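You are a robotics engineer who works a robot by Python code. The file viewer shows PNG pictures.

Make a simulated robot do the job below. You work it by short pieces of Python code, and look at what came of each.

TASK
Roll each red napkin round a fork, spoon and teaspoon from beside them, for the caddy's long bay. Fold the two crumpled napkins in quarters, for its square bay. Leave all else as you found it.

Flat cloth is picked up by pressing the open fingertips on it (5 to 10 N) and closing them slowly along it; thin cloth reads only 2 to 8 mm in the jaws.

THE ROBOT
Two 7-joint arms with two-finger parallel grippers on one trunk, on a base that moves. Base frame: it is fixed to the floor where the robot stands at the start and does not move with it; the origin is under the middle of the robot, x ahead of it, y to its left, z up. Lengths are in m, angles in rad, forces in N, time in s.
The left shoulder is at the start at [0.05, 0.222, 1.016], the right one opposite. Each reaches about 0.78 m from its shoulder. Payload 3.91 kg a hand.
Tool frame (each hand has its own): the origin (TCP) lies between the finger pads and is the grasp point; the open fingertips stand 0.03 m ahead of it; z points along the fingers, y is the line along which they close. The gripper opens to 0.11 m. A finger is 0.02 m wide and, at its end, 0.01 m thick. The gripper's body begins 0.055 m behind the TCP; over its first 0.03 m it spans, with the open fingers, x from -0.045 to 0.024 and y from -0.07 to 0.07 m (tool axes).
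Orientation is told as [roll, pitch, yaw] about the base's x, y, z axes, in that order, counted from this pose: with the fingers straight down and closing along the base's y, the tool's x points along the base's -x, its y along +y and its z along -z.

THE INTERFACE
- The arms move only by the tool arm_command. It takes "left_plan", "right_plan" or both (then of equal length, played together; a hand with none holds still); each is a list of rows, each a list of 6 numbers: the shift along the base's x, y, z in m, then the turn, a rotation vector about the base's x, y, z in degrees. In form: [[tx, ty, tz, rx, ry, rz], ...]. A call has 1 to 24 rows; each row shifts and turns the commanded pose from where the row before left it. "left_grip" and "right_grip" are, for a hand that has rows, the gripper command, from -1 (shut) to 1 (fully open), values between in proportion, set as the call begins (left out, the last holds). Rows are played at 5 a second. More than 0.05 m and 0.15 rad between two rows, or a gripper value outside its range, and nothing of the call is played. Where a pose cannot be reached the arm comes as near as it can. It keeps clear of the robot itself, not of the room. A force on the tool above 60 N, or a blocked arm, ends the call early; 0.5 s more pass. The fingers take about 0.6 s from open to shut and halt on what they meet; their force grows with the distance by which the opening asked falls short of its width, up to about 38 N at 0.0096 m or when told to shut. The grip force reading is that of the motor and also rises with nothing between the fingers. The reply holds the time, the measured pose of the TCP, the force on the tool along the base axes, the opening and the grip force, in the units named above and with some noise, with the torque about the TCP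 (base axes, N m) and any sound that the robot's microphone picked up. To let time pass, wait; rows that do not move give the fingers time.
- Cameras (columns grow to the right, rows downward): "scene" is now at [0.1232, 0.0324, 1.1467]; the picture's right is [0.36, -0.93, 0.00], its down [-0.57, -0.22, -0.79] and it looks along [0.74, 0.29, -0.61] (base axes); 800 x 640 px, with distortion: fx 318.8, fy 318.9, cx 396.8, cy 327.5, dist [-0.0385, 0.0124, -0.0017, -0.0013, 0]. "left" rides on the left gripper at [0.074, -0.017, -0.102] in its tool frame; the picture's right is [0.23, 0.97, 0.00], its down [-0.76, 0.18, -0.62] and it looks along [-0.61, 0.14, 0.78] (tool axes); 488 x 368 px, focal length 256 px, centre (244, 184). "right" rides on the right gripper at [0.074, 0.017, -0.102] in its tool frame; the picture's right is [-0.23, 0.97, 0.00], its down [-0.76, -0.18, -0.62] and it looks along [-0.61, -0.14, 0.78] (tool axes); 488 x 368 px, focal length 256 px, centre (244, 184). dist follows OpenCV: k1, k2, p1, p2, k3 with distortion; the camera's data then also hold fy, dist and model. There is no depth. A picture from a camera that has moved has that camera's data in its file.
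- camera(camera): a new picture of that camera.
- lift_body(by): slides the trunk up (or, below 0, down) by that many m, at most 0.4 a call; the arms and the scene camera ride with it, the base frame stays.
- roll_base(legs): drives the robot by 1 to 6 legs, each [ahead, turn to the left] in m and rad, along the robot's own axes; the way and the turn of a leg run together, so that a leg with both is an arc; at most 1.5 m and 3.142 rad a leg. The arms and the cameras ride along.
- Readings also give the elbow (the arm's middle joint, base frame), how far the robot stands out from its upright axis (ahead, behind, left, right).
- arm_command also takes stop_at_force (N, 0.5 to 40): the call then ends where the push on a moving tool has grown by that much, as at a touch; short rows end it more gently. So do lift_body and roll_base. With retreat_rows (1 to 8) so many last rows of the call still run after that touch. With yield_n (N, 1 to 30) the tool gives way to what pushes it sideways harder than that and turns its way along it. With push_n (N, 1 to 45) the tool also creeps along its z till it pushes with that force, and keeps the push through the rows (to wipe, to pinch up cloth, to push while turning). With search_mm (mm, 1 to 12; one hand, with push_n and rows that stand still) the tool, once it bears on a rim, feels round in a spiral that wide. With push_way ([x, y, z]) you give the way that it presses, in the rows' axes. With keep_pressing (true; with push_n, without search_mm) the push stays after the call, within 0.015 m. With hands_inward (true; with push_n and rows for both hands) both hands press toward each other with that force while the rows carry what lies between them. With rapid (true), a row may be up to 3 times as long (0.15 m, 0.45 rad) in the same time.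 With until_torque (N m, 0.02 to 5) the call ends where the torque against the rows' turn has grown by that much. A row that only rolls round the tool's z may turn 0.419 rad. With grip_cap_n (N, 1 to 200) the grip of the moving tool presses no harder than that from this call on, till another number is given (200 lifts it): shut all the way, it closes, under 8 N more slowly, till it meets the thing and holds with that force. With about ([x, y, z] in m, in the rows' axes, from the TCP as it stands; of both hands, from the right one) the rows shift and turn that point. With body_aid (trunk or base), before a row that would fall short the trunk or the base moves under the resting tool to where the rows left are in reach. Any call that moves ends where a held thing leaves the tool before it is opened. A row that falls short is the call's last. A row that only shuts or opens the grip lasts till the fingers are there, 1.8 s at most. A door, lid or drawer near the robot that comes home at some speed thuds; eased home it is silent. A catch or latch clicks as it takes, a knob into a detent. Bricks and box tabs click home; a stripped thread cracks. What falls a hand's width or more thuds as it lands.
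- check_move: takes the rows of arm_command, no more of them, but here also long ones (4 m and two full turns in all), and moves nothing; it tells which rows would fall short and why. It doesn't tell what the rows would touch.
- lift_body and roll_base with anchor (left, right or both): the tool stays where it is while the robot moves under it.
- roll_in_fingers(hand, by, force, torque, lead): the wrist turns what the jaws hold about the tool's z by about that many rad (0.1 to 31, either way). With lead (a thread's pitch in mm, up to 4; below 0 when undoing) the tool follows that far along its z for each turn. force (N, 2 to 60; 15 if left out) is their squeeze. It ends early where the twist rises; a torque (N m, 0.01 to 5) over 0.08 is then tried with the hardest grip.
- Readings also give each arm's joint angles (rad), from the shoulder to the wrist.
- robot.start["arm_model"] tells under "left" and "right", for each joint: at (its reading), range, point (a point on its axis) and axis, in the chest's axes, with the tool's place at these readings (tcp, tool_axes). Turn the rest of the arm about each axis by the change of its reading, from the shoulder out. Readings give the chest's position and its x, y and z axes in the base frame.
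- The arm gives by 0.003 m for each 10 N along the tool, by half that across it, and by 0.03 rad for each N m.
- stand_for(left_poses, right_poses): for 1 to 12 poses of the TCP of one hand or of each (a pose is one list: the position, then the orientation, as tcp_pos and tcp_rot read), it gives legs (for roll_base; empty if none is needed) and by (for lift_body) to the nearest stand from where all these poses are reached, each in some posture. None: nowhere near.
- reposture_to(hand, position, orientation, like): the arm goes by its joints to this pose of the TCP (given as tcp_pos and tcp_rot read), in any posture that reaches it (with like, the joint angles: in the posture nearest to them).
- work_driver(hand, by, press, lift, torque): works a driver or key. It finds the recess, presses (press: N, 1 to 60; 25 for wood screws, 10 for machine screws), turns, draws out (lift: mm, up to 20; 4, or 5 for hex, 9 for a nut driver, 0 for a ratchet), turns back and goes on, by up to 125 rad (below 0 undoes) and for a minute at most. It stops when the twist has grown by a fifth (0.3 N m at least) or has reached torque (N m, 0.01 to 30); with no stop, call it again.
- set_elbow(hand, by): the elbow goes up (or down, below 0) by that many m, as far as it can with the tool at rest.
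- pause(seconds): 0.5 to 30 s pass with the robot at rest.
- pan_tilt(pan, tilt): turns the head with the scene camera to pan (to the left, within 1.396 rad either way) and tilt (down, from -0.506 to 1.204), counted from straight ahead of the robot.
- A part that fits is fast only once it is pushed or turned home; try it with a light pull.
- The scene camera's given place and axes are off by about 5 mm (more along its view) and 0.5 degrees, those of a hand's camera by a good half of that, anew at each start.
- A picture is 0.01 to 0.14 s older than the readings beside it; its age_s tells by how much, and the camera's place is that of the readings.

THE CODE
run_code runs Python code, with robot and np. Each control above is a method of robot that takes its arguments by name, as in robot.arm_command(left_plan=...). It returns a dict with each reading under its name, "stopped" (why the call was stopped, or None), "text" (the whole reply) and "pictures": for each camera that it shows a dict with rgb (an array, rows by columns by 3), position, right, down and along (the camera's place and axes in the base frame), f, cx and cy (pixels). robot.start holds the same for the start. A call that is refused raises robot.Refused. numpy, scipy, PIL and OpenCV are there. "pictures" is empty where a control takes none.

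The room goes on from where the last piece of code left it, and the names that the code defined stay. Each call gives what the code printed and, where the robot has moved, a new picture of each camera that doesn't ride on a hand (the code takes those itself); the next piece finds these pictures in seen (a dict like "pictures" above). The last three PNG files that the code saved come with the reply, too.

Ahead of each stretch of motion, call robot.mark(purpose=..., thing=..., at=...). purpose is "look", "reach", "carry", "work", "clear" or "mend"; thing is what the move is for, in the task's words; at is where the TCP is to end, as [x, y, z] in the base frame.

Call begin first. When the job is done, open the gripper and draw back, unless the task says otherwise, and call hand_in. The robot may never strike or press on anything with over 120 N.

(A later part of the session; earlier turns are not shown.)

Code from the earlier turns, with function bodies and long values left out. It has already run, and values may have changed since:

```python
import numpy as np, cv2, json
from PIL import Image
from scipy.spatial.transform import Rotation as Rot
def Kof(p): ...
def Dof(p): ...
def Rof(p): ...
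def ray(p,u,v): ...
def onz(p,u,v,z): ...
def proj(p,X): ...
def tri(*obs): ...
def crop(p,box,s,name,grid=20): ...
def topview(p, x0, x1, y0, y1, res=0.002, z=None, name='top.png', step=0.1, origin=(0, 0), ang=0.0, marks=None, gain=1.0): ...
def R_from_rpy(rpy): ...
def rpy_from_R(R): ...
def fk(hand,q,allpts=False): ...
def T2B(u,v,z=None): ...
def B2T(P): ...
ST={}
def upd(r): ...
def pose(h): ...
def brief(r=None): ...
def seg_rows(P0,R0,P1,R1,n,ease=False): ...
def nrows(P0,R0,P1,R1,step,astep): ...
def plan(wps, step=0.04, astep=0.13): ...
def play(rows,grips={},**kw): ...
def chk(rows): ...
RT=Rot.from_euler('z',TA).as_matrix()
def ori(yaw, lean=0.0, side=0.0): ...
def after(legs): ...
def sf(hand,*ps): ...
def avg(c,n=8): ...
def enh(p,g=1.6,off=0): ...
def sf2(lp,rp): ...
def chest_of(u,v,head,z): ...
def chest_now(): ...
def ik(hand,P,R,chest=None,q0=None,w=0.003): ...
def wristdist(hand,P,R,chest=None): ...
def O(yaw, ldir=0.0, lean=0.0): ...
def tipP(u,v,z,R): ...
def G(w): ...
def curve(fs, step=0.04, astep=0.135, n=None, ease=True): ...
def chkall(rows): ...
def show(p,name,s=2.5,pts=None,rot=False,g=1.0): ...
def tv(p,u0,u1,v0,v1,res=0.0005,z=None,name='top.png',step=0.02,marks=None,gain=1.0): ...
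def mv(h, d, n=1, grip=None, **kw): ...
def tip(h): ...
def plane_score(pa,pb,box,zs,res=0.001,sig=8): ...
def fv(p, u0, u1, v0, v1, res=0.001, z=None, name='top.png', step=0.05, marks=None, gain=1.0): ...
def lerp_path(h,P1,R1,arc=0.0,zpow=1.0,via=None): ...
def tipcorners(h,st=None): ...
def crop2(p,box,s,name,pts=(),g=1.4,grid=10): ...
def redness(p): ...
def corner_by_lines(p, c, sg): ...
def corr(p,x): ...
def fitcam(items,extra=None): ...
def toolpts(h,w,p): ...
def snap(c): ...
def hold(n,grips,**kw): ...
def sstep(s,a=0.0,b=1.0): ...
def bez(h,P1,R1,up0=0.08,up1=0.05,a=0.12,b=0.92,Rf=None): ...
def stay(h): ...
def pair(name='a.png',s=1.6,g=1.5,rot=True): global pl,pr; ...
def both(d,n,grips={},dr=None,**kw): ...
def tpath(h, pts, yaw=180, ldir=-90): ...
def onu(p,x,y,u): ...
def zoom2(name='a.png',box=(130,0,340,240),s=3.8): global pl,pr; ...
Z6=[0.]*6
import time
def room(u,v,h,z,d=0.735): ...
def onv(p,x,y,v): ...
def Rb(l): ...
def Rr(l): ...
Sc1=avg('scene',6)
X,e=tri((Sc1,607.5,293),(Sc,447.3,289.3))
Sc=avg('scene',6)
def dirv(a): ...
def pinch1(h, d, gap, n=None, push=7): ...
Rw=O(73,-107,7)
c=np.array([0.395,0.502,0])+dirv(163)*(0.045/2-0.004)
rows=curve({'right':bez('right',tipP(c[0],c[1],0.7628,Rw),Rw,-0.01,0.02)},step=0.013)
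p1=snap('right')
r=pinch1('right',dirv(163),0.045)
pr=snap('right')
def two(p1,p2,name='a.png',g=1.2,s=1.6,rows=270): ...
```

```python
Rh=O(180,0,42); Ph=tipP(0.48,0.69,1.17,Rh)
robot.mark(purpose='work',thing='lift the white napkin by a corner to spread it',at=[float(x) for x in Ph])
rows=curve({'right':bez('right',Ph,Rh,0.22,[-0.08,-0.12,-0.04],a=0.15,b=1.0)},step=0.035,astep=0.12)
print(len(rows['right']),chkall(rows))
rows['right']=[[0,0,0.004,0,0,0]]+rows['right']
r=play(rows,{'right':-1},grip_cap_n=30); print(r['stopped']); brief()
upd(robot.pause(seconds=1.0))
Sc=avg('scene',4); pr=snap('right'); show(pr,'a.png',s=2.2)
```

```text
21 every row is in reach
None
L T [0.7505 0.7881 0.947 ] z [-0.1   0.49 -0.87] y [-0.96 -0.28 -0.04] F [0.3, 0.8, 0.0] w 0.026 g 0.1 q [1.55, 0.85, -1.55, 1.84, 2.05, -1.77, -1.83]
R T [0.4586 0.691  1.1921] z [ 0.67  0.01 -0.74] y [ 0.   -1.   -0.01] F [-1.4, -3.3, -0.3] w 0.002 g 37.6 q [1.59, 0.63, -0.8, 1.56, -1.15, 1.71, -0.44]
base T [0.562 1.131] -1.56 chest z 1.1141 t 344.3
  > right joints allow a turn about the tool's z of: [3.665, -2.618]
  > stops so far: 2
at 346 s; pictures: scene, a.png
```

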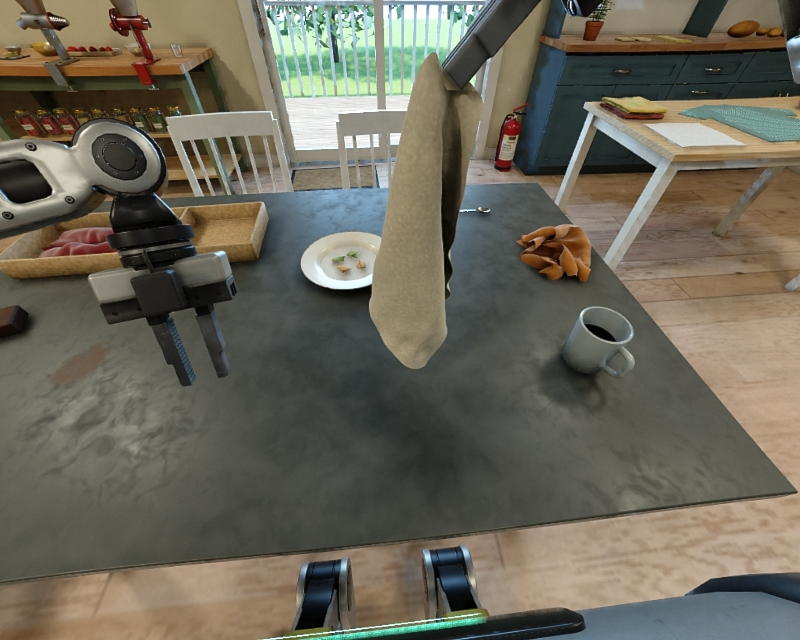

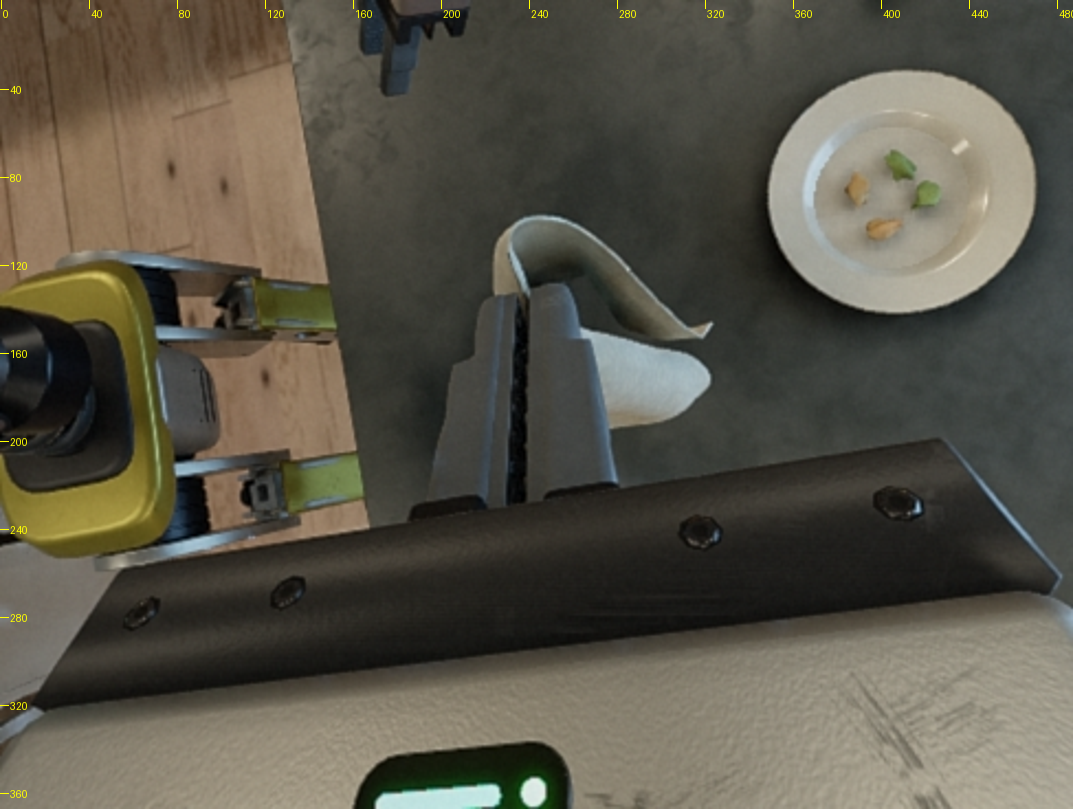

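```python
Sc=avg('scene',6); pr=avg('right',4)
a=crop(enh(Sc,1.3),(350,40,500,390),3.6,'a.png',grid=20); b=crop(enh(pr,1.3),(205,80,345,215),8,'b.png',grid=10)
for px in [(323,147),(322,172),(285,122)]:
    o,d=ray(pr,*px); print(px,[(np.round(B2T(o+d*(z-o[2])/d[2]),3).tolist(),np.round(proj(Sc,o+d*(z-o[2])/d[2])[0]).tolist()) for z in (1.0,0.95,0.9,0.85,0.8)])
```

```text
(323, 147) [([0.495, 0.616, 1.0], [411.0, 218.0]), ([0.503, 0.607, 0.95], [404.0, 246.0]), ([0.511, 0.598, 0.9], [398.0, 269.0]), ([0.519, 0.589, 0.85], [393.0, 288.0]), ([0.527, 0.581, 0.8], [389.0, 305.0])]
(322, 172) [([0.466, 0.623, 1.0], [433.0, 220.0]), ([0.469, 0.615, 0.95], [427.0, 248.0]), ([0.472, 0.607, 0.9], [422.0, 271.0]), ([0.475, 0.599, 0.85], [418.0, 291.0]), ([0.479, 0.591, 0.8], [415.0, 308.0])]
(285, 122) [([0.535, 0.655, 1.0], [383.0, 235.0]), ([0.549, 0.652, 0.95], [374.0, 266.0]), ([0.563, 0.649, 0.9], [367.0, 291.0]), ([0.577, 0.646, 0.85], [360.0, 313.0]), ([0.591, 0.644, 0.8], [354.0, 332.0])]
at 350 s; pictures: a.png, b.png
```

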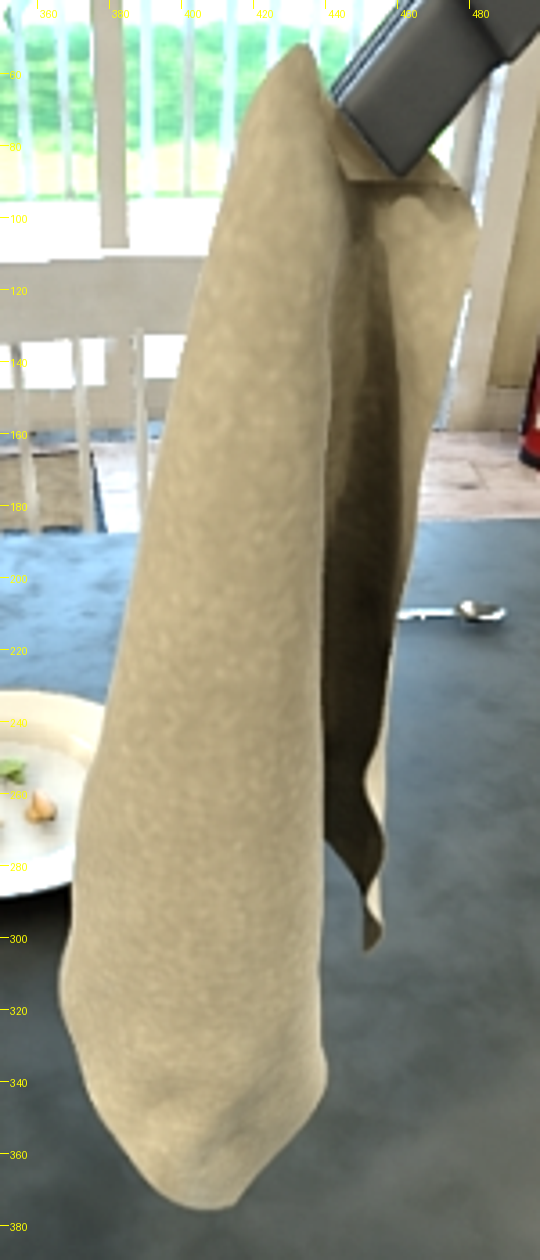

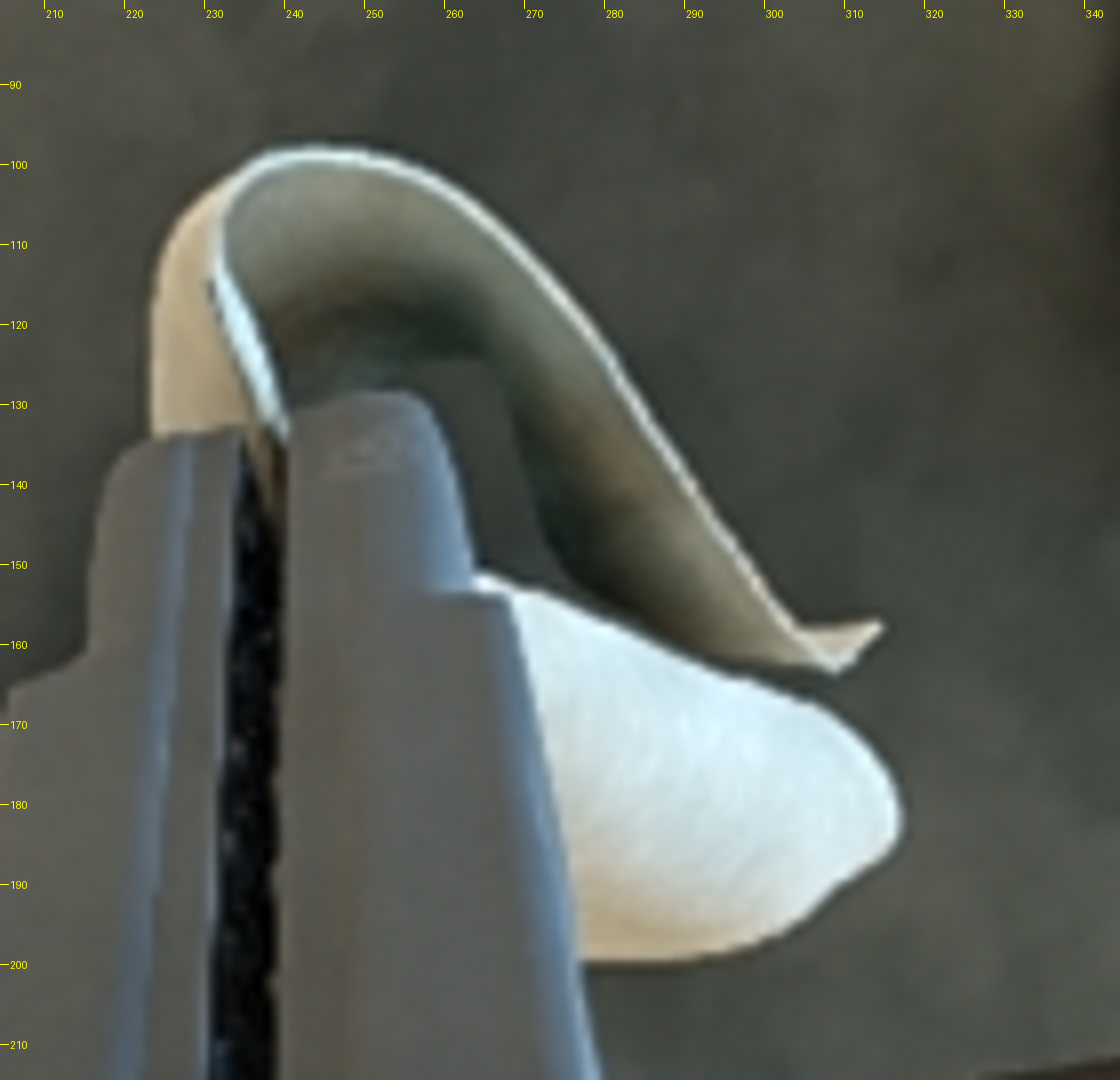

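```python
Rh2=O(278,-60,10); Ph2=tipP(0.50,0.71,1.172,Rh2)
RLp=O(170,170,72); PLp=tipP(0.69,0.715,0.915,RLp)
robot.mark(purpose='reach',thing='second corner of the white napkin',at=[float(x) for x in tipP(0.57,0.735,0.91,RLp)])
def slerp_tip(h,t1,R1,a=0.0,b=1.0,c0=(0,0,0),c1=(0,0,0),Rf=None):
    # the fingertip goes on a Bezier curve while the hand turns evenly
    t0=tip(h); R0=pose(h)[1]; rv=Rot.from_matrix(R1@R0.T).as_rotvec(); t1=np.array(t1,float); c0=np.array(c0,float); c1=np.array(c1,float)
    def f(s):
        t=(1-s)**3*t0+3*s*(1-s)**2*(t0+c0)+3*s*s*(1-s)*(t1+c1)+s**3*t1
        k=float(np.clip((s-a)/(b-a),0,1)); k=0.5*k+0.5*sstep(k)
        R=Rf(k) if Rf else Rot.from_rotvec(rv*k).as_matrix()@R0
        return tipP(*t,R),R
    return f
rows=curve({'right':slerp_tip('right',(0.50,0.71,1.172),Rh2),'left':slerp_tip('left',(0.69,0.715,0.915),RLp,c0=(0.02,-0.02,0.02),c1=(0.04,0,0.02))},step=0.035,astep=0.125)
print(len(rows['right']),chkall(rows))
print(np.round(ik('left',PLp,RLp)[0],2),np.round(ik('right',Ph2,Rh2)[0],2))
```

```text
16 every row is in reach
[ 1.16  1.02 -1.44  1.59  2.67 -1.14 -1.67] [ 1.99  0.38 -1.19  1.5  -1.3   1.98 -2.02]
at 350 s; pictures: scene
```

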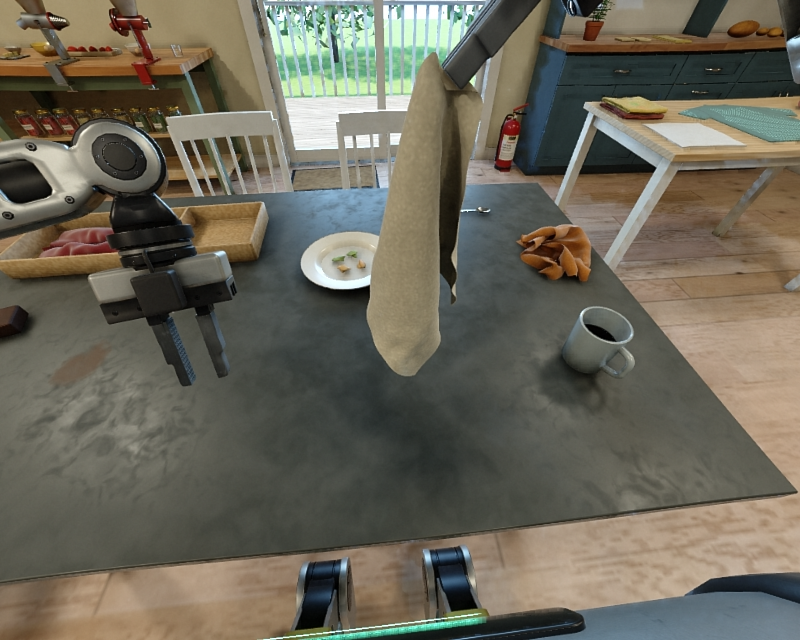

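```python
Rh2=O(278,-60,15)
rows=curve({'right':slerp_tip('right',(0.50,0.71,1.172),Rh2),'left':slerp_tip('left',(0.69,0.715,0.915),RLp,c0=(0.02,-0.02,0.02),c1=(0.04,0,0.02))},step=0.035,astep=0.125)
r=play(rows,{'left':G(0.04)}); print(r['stopped']); brief(); print(B2T(ST['left_elbow']))
time.sleep(2.0)
Sc=snap('scene'); pl=snap('left'); pr=snap('right')
crop(enh(Sc,1.2),(250,30,520,400),3,'a.png',grid=20); show(pl,'b.png',s=2.2,g=1.2); show(pr,'c.png',s=2.2)
```

```text
None
L T [0.7186 0.7101 0.9244] z [-0.94  0.17 -0.31] y [-0.18 -0.98  0.  ] F [4.1, 2.1, -0.6] w 0.04 g 0.0 q [1.09, 1.02, -1.34, 1.59, 2.62, -1.16, -1.63]
R T [0.4964 0.7165 1.2009] z [ 0.13 -0.23 -0.97] y [0.98 0.16 0.09] F [-1.4, 0.0, 0.3] w 0.002 g 38.1 q [2.11, 0.47, -1.34, 1.6, -1.23, 1.8, -2.04]
base T [0.562 1.131] -1.56 chest z 1.1141 t 353.8
  > left joints allow a turn about the tool's z of: [1.571, -4.712]
  > right joints allow a turn about the tool's z of: [5.585, -0.873]
  > stops so far: 2
[1.0288625  0.92888102 1.039     ]
at 356 s; pictures: scene, a.png, b.png, c.png
```

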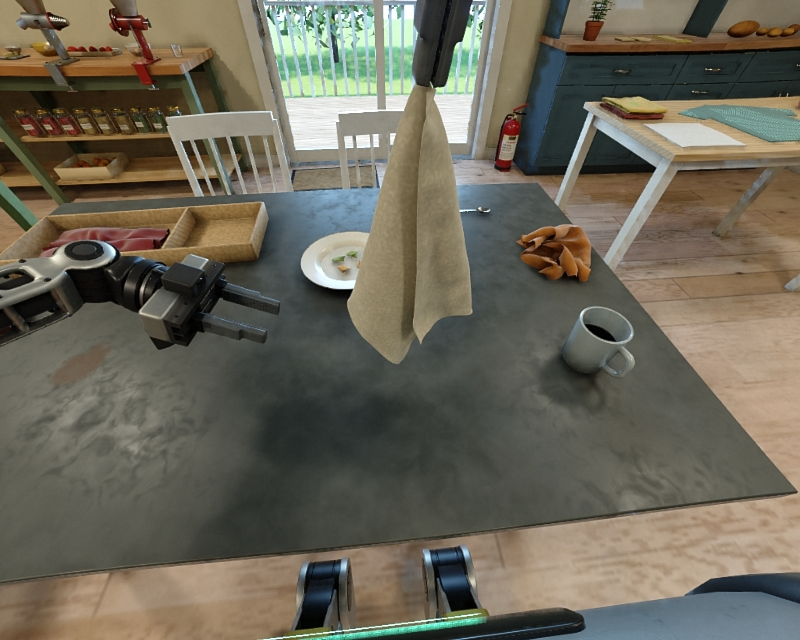

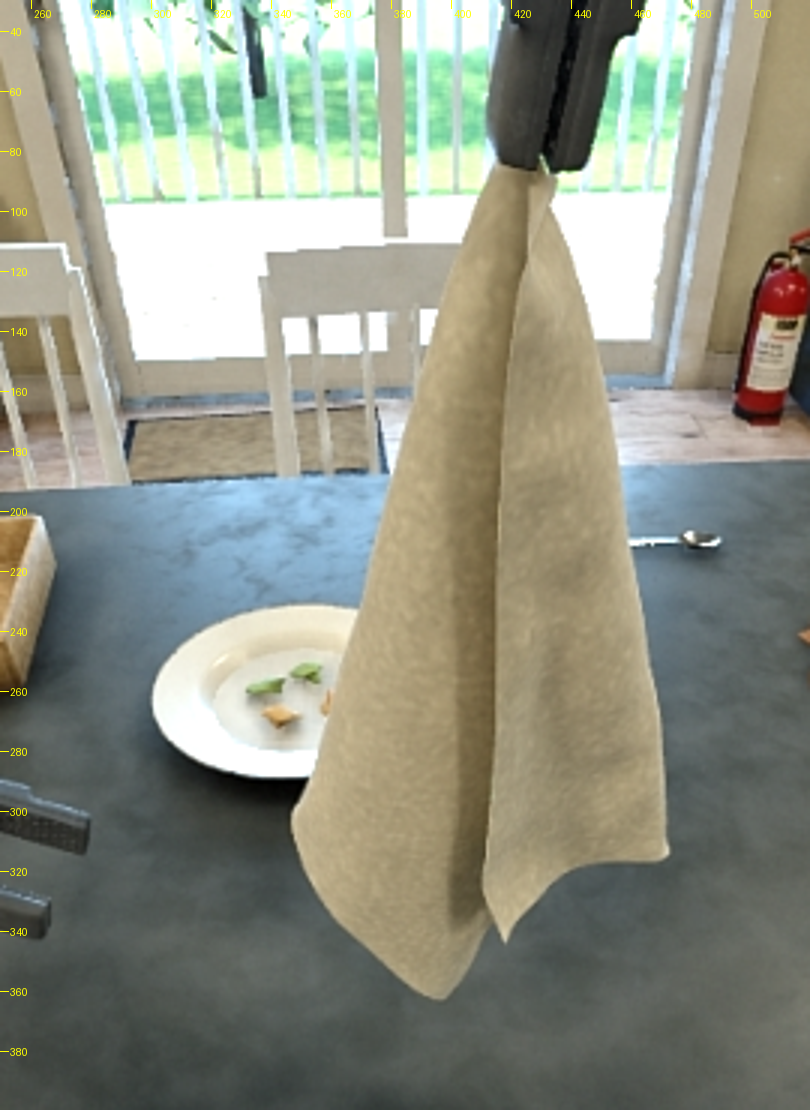

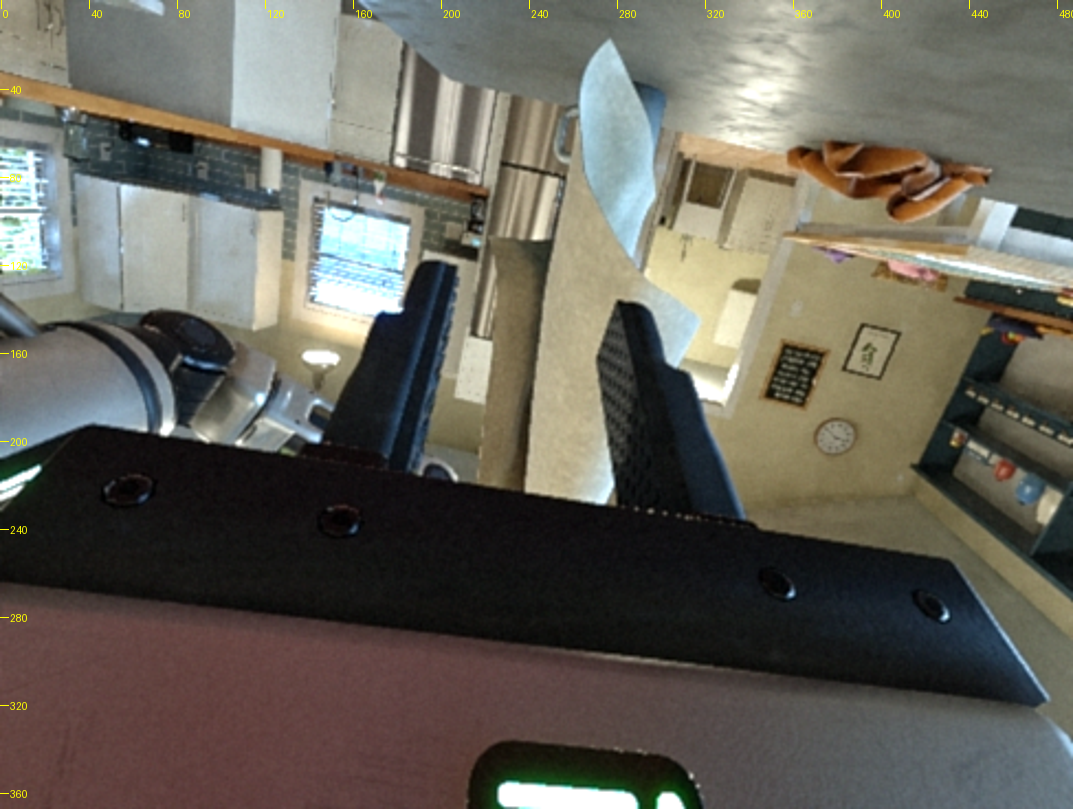

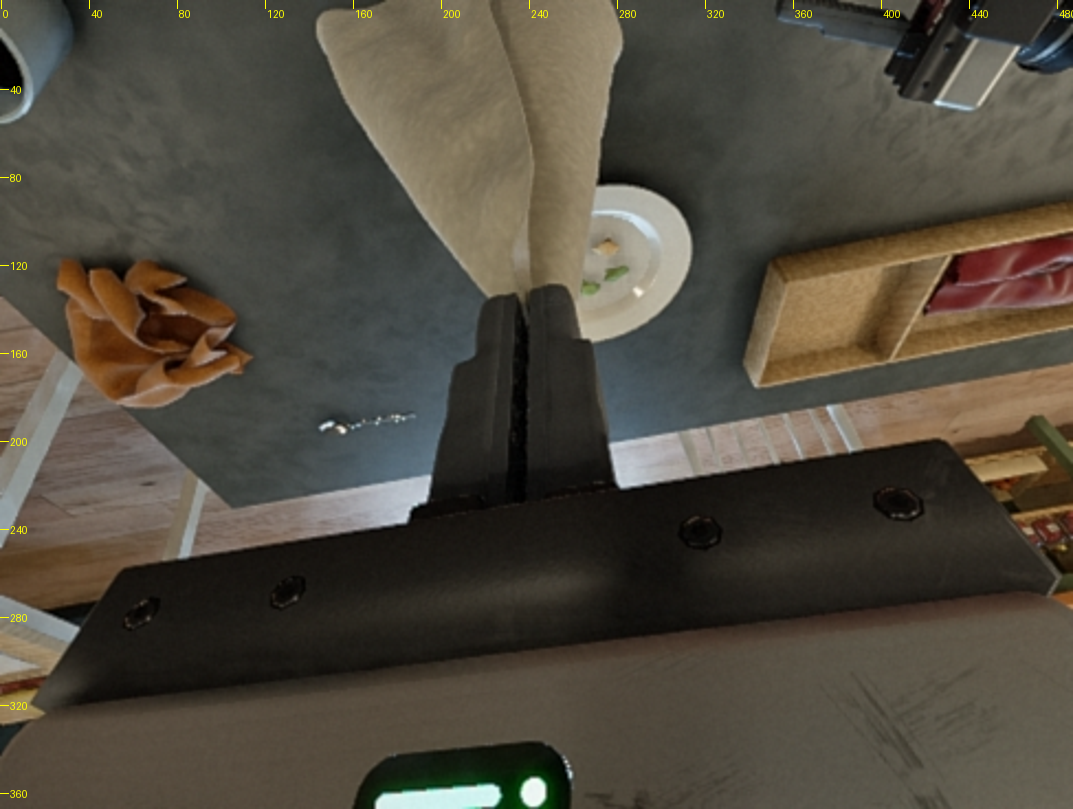

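```python
def trip():
    global Sc,pl,pr
    Sc=snap('scene'); pl=snap('left'); pr=snap('right')
out=[]
for k in range(4):
    trip(); out.append((Sc,pl)); time.sleep(0.25)
ims=[]
for s_,l_ in out:
    a=crop(enh(s_,1.2),(380,290,490,375),3.5,'x.png',grid=10); b=crop(enh(l_,1.3),(200,85,290,155),4.27,'x.png',grid=10)
    ims.append(np.vstack([np.array(a)[:,:384],np.array(b)[:,:384]]))
Image.fromarray(np.hstack(ims)).save('a.png')
crop(enh(Sc,1.2),(380,270,490,375),9,'b.png',grid=10); crop(enh(pl,1.3),(200,60,330,220),7,'c.png',grid=10)
```

```text
at 357 s; pictures: a.png, b.png, c.png
```

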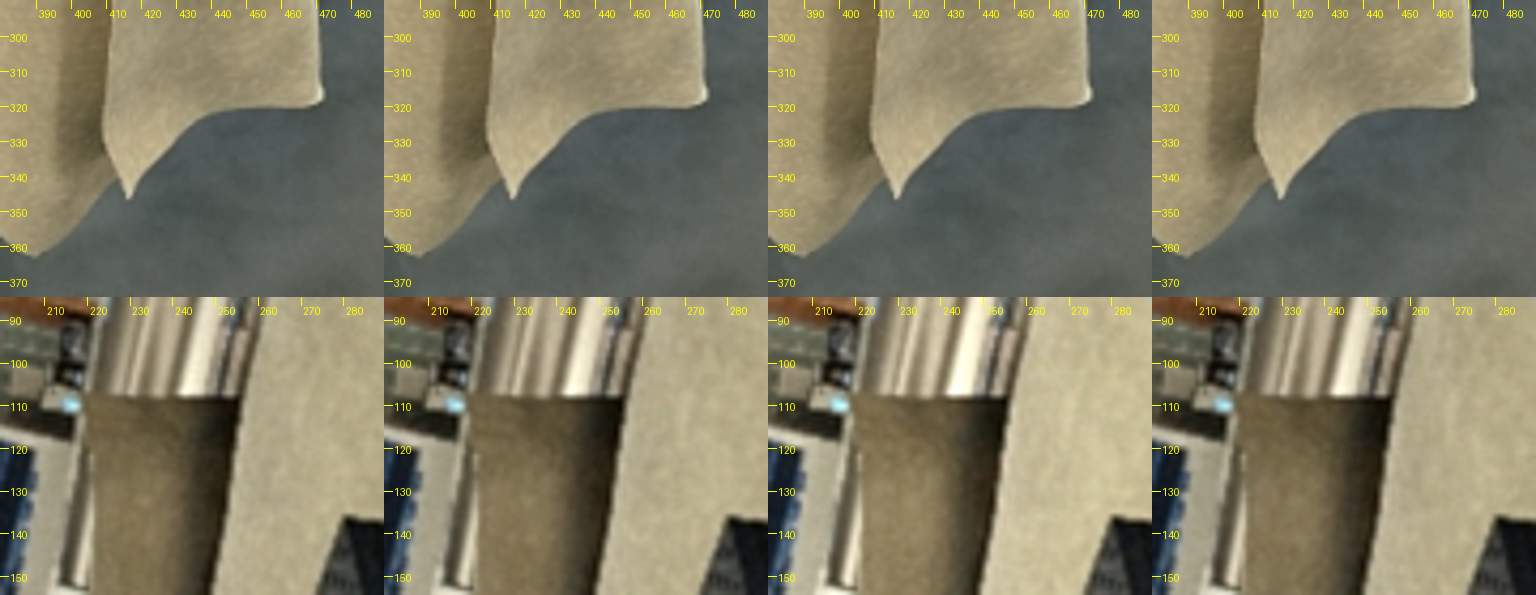

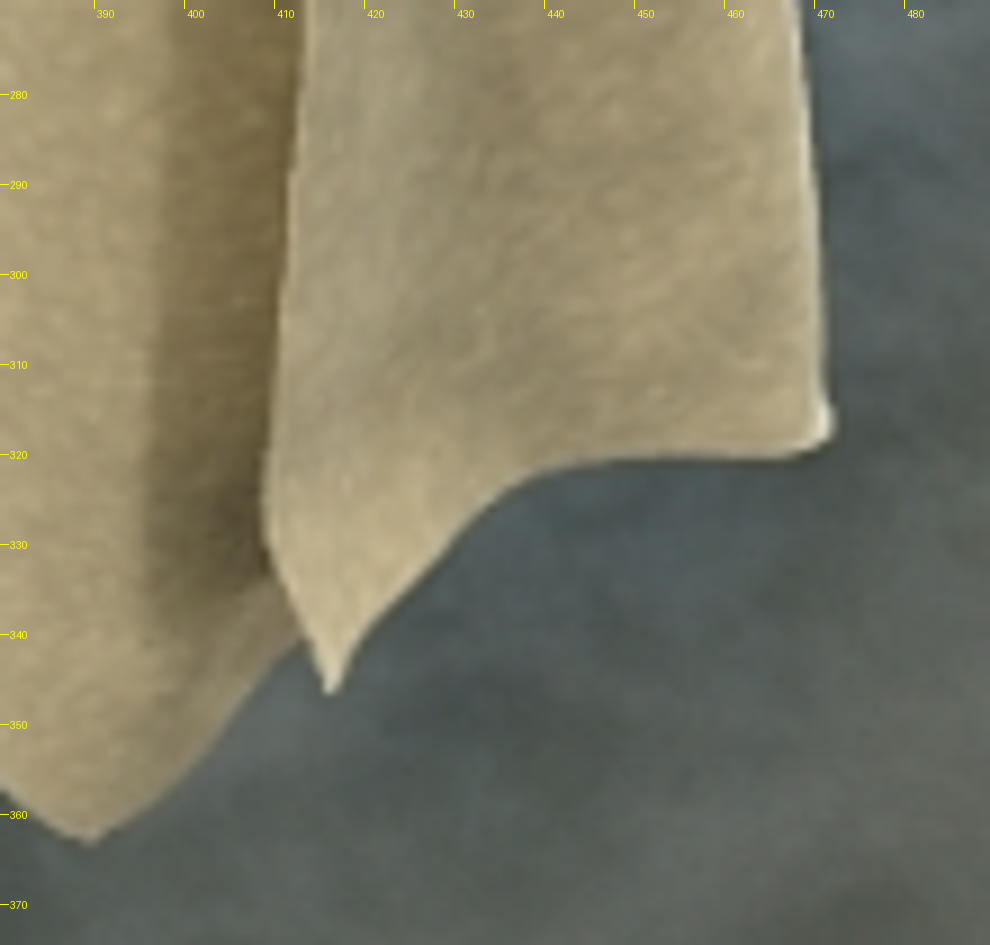

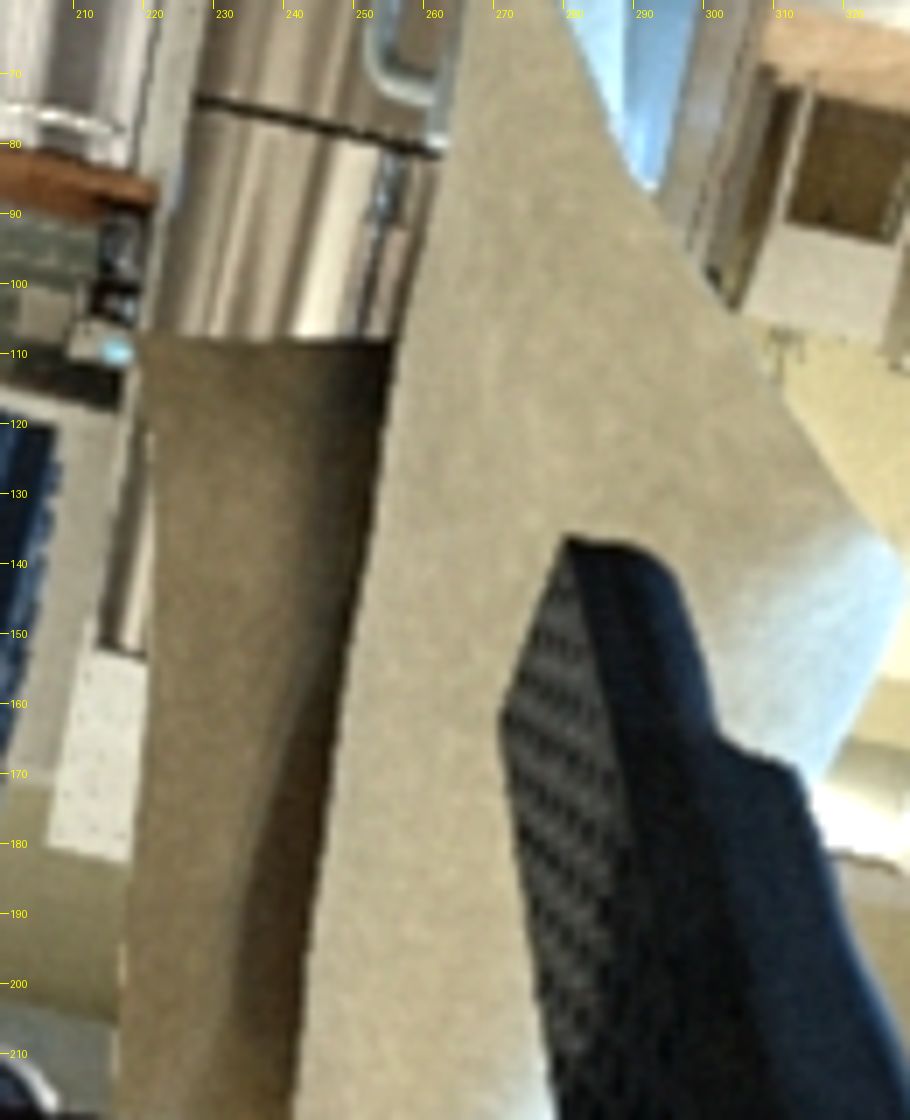

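```python
X,e=tri((Sc,416.3,346.5),(pl,218.8,107.5)); print('corner',B2T(X).round(3),e)
def match(pa,pxa,pb,line):
    # point of pa's ray whose image in pb lies nearest to a polyline
    o,d=ray(pa,*pxa); ts=np.linspace(0.1,0.8,1400); Ps=o+ts[:,None]*d; uv=proj(pb,Ps)
    L=np.array(line,float); Q=np.vstack([L[i]+(L[i+1]-L[i])*np.linspace(0,1,60)[:,None] for i in range(len(L)-1)])
    D=np.linalg.norm(uv[:,None]-Q[None],axis=2).min(1); i=D.argmin(); return B2T(Ps[i]).round(3),round(float(D[i]),1),uv[i].round()
edgeL=[(218.8,107.5),(221,120),(221.5,135),(220,160),(217,190),(215,215)]
for px in [(412.5,339),(409,329),(410,310),(412,290),(413.5,272)]: print('side edge',px,match(Sc,px,pl,edgeL))
lowL=[(218.8,107.5),(240,108),(256,108.5),(290,112)]
for px in [(420,340),(427,333),(434,325),(445,320.5),(460,320),(471,318)]: print('low edge',px,match(Sc,px,pl,lowL))
bodyL=[(266,60),(258,100),(253,135),(246,180),(242,215)]
for px in [(345,305),(352,325),(365,330),(380,330)]: print('body',px,match(Sc,px,pl,bodyL))
```

```text
corner [0.501 0.765 0.911] [0.002, 0.002]
side edge (412.5, 339) (array([0.506, 0.761, 0.917]), 0.1, array([220., 112.]))
side edge (409, 329) (array([0.51 , 0.755, 0.931]), 0.1, array([221., 124.]))
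side edge (410, 310) (array([0.51 , 0.751, 0.96 ]), 0.1, array([221., 147.]))
side edge (412, 290) (array([0.508, 0.748, 0.989]), 0.1, array([219., 168.]))
side edge (413.5, 272) (array([0.507, 0.746, 1.013]), 0.2, array([217., 185.]))
low edge (420, 340) (array([0.496, 0.758, 0.911]), 0.1, array([224., 108.]))
low edge (427, 333) (array([0.485, 0.745, 0.909]), 0.1, array([235., 108.]))
low edge (434, 325) (array([0.473, 0.73 , 0.907]), 0.1, array([247., 108.]))
low edge (445, 320.5) (array([0.456, 0.722, 0.906]), 0.1, array([254., 108.]))
low edge (460, 320) (array([0.436, 0.724, 0.907]), 0.1, array([253., 108.]))
low edge (471, 318) (array([0.42 , 0.722, 0.907]), 0.0, array([255., 108.]))
body (345, 305) (array([0.59 , 0.71 , 0.933]), 0.3, array([251., 146.]))
body (352, 325) (array([0.585, 0.713, 0.897]), 0.3, array([257., 107.]))
body (365, 330) (array([0.567, 0.714, 0.886]), 0.3, array([259.,  95.]))
body (380, 330) (array([0.546, 0.716, 0.886]), 0.2, array([259.,  94.]))
at 357 s; pictures: none, as the robot has not moved
```

```python
RLg=O(218,218,72); tg=np.array([0.491,0.744,0.920]); zg=RT.T@RLg[:,2]
f=slerp_tip('left',tg,RLg,a=0,b=0.7,c0=(-0.02,0.05,0.012),c1=-zg*0.11)
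rows=curve({'left':f},step=0.022,astep=0.1)
print(len(rows['left']),chkall(rows)); print([np.round(B2T(f(s)[0]+0.03*f(s)[1][:,2]),3).tolist() for s in np.linspace(0,1,7)])
r=play(rows,{'left':G(0.028)}); print(r['stopped']); brief()
trip(); crop(enh(Sc,1.2),(300,250,490,400),6,'a.png',grid=10); show(pl,'b.png',s=2.2,g=1.3)
```

```text
14 left hand would fall short: row 9 (row 9: joint 4 at its end (1 is at the shoulder); short by 0.007 m and 0.035 rad; another posture of the arm reaches the last pose; with body_aid the robot looks for a place from which the rows are in reach)
[[0.69, 0.715, 0.915], [0.674, 0.739, 0.922], [0.648, 0.759, 0.929], [0.614, 0.772, 0.935], [0.575, 0.776, 0.936], [0.533, 0.768, 0.932], [0.491, 0.744, 0.92]]
None
L T [0.6072 0.7914 0.9451] z [-0.78 -0.54 -0.31] y [ 0.57 -0.82 -0.  ] F [3.0, 3.4, -0.4] w 0.0279 g 0.0 q [1.86, 0.84, -2.45, 2.51, 2.53, 0.7, -1.1]
R T [0.4967 0.7165 1.201 ] z [ 0.13 -0.23 -0.97] y [0.98 0.16 0.09] F [-2.0, -1.5, 0.9] w 0.002 g 38.2 q [2.11, 0.47, -1.34, 1.6, -1.23, 1.8, -2.04]
base T [0.562 1.132] -1.56 chest z 1.1143 t 359.6
  > left hand out of reach, approached as far as the arm can: row 9 (row 9: joint 4 at its end (1 is at the shoulder); short by 0.007 m and 0.035 rad)
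  > left joints allow a turn about the tool's z of: [1.92, -4.538]
  > stops so far: 2
at 360 s; pictures: scene, a.png, b.png
```

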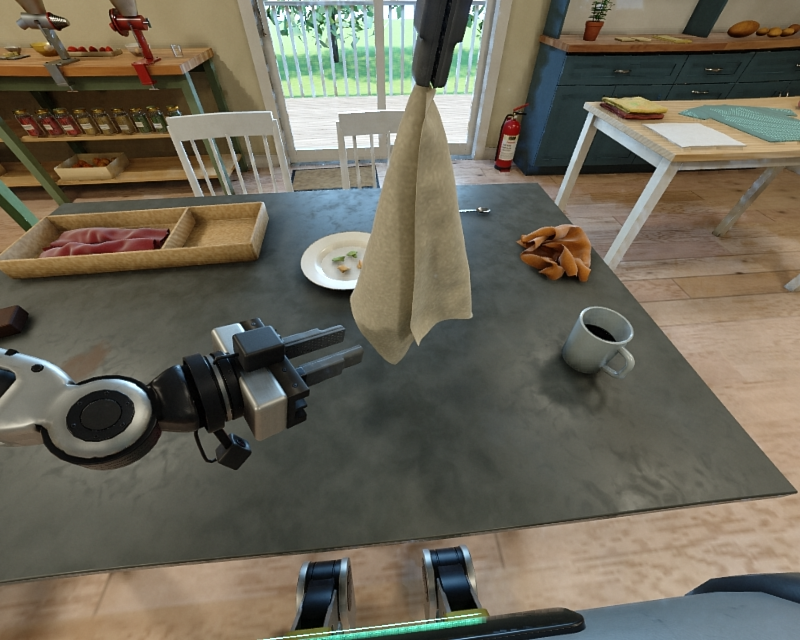

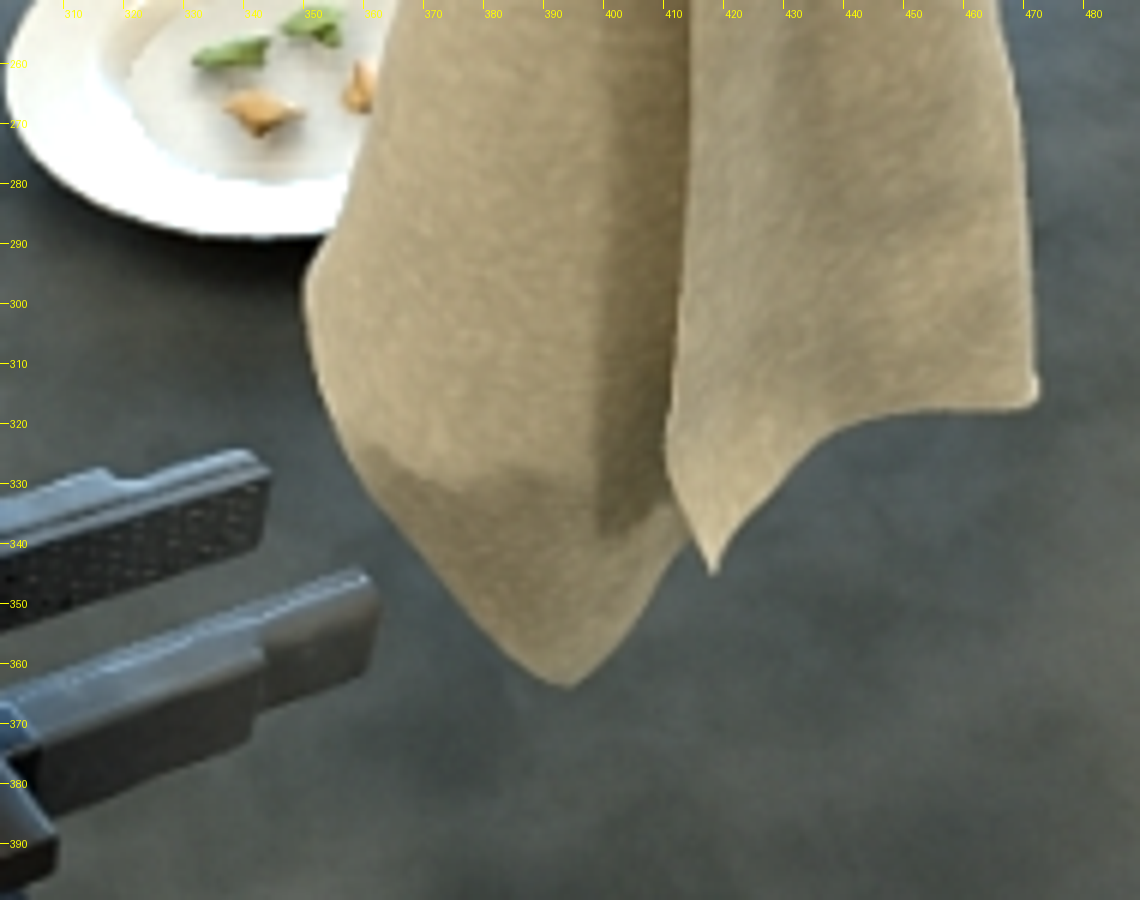

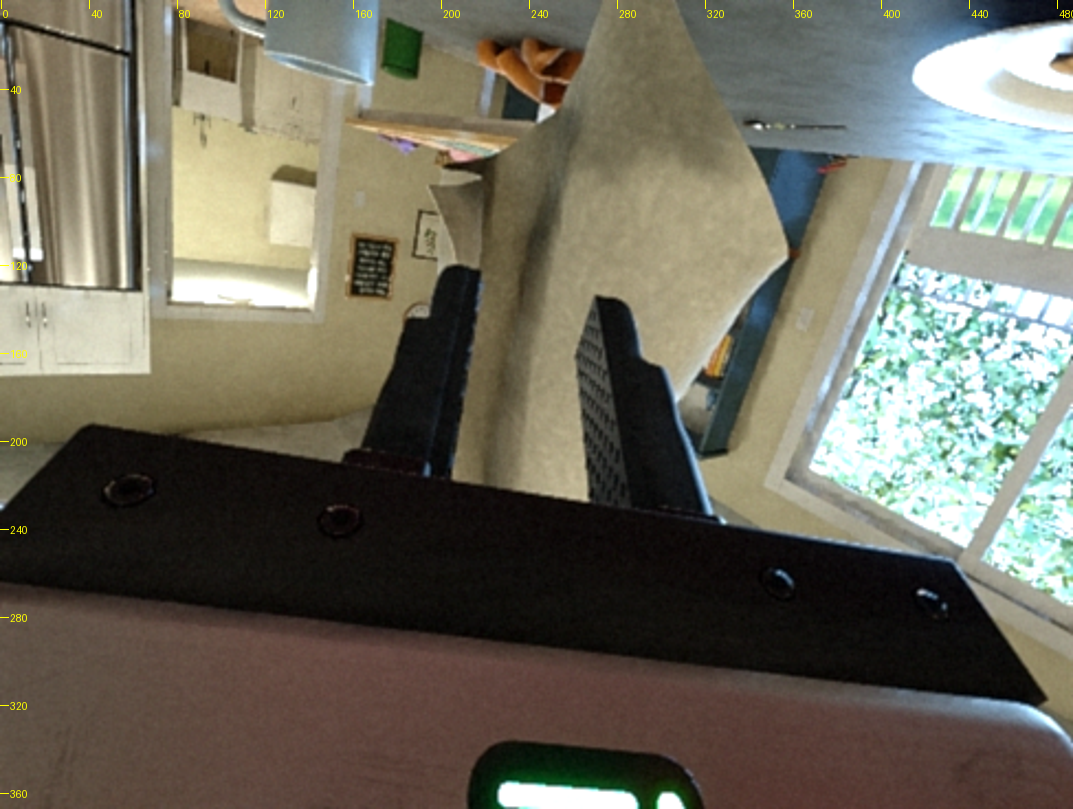

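```python
def go(rows,grips={},**kw):
    c=chkall(rows)
    if not c.startswith('every row'):
        print('NOT PLAYED:',c); return None
    r=play(rows,grips,**kw)
    if r['stopped']: print(r['stopped'])
    return r
trip(); crop(enh(pl,1.5),(170,60,250,140),10,'b.png',grid=10); crop(enh(Sc,1.2),(390,300,450,360),12,'a.png',grid=10)
X,e=tri((Sc,418.3,345),(pl,194.5,83.5)); print('corner',B2T(X).round(3),e)
for az in (205,210,215):
    RLg=O(az,az,72); zg=RT.T@RLg[:,2]
    f=slerp_tip('left',tg,RLg,a=0,b=0.6,c0=(-0.03,-0.002,0.0),c1=-zg*0.05)
    rows=curve({'left':f},step=0.016,astep=0.1); print(az,len(rows['left']),chkall(rows),np.round(ik('left',*f(1.0))[0],2))
```

```text
corner [0.499 0.763 0.91 ] [0.0014, 0.0014]
205 8 every row is in reach [ 1.75  0.51 -2.26  2.21  2.56  0.58 -0.99]
210 8 every row is in reach [ 1.75  0.47 -2.28  2.25  2.67  0.72 -1.04]
215 8 every row is in reach [ 1.74  0.42 -2.27  2.28  2.76  0.87 -1.09]
at 360 s; pictures: scene, b.png, a.png
```

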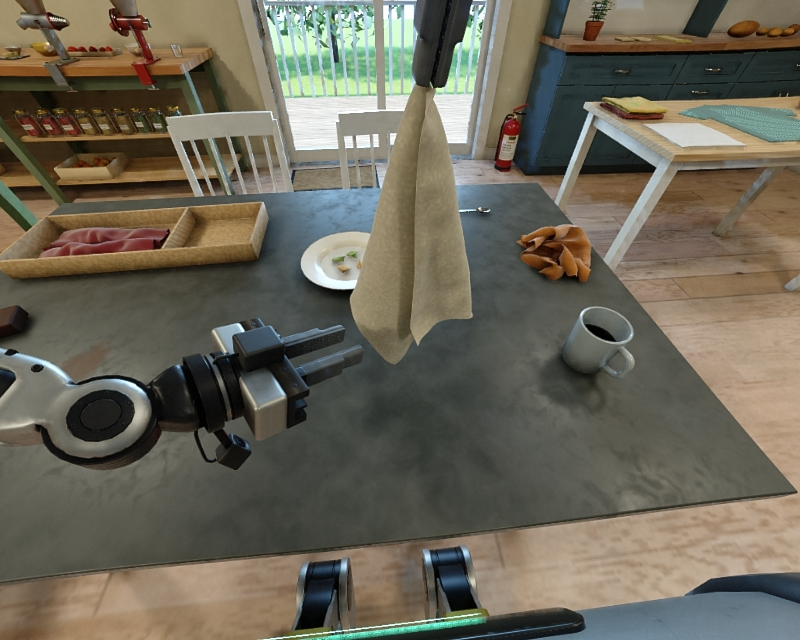

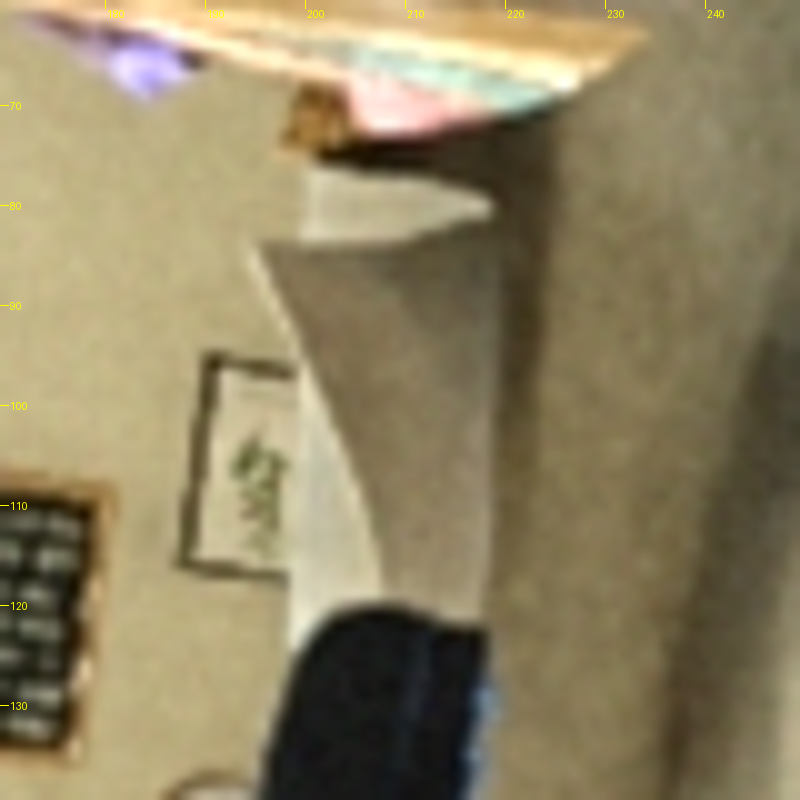

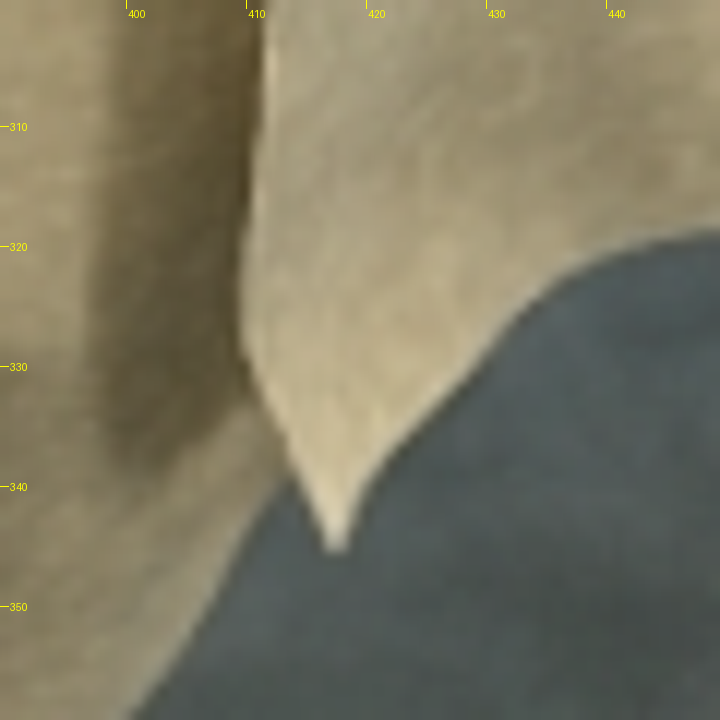

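```python
az=212; RLg=O(az,az,72); zg=RT.T@RLg[:,2]; tg=np.array([0.4885,0.746,0.9195])
f=slerp_tip('left',tg,RLg,a=0,b=0.6,c0=(-0.03,-0.002,0.0),c1=-zg*0.05)
r=go(curve({'left':f},step=0.016,astep=0.1),{'left':G(0.032)}); brief()
trip(); crop(enh(Sc,1.2),(340,270,490,400),7,'a.png',grid=10); show(pl,'b.png',s=2.2,g=1.5)
```

```text
L T [0.5125 0.7611 0.9291] z [-0.81 -0.5  -0.31] y [ 0.53 -0.85  0.  ] F [0.9, 1.4, -2.4] w 0.032 g 0.0 q [1.75, 0.44, -2.27, 2.27, 2.72, 0.79, -1.07]
R T [0.4965 0.7165 1.2009] z [ 0.13 -0.23 -0.97] y [0.98 0.16 0.09] F [-1.5, -1.9, 1.1] w 0.002 g 37.6 q [2.11, 0.47, -1.34, 1.6, -1.23, 1.8, -2.04]
base T [0.562 1.131] -1.56 chest z 1.1143 t 362.0
  > left joints allow a turn about the tool's z of: [2.269, -4.363]
  > stops so far: 2
at 362 s; pictures: scene, a.png, b.png
```

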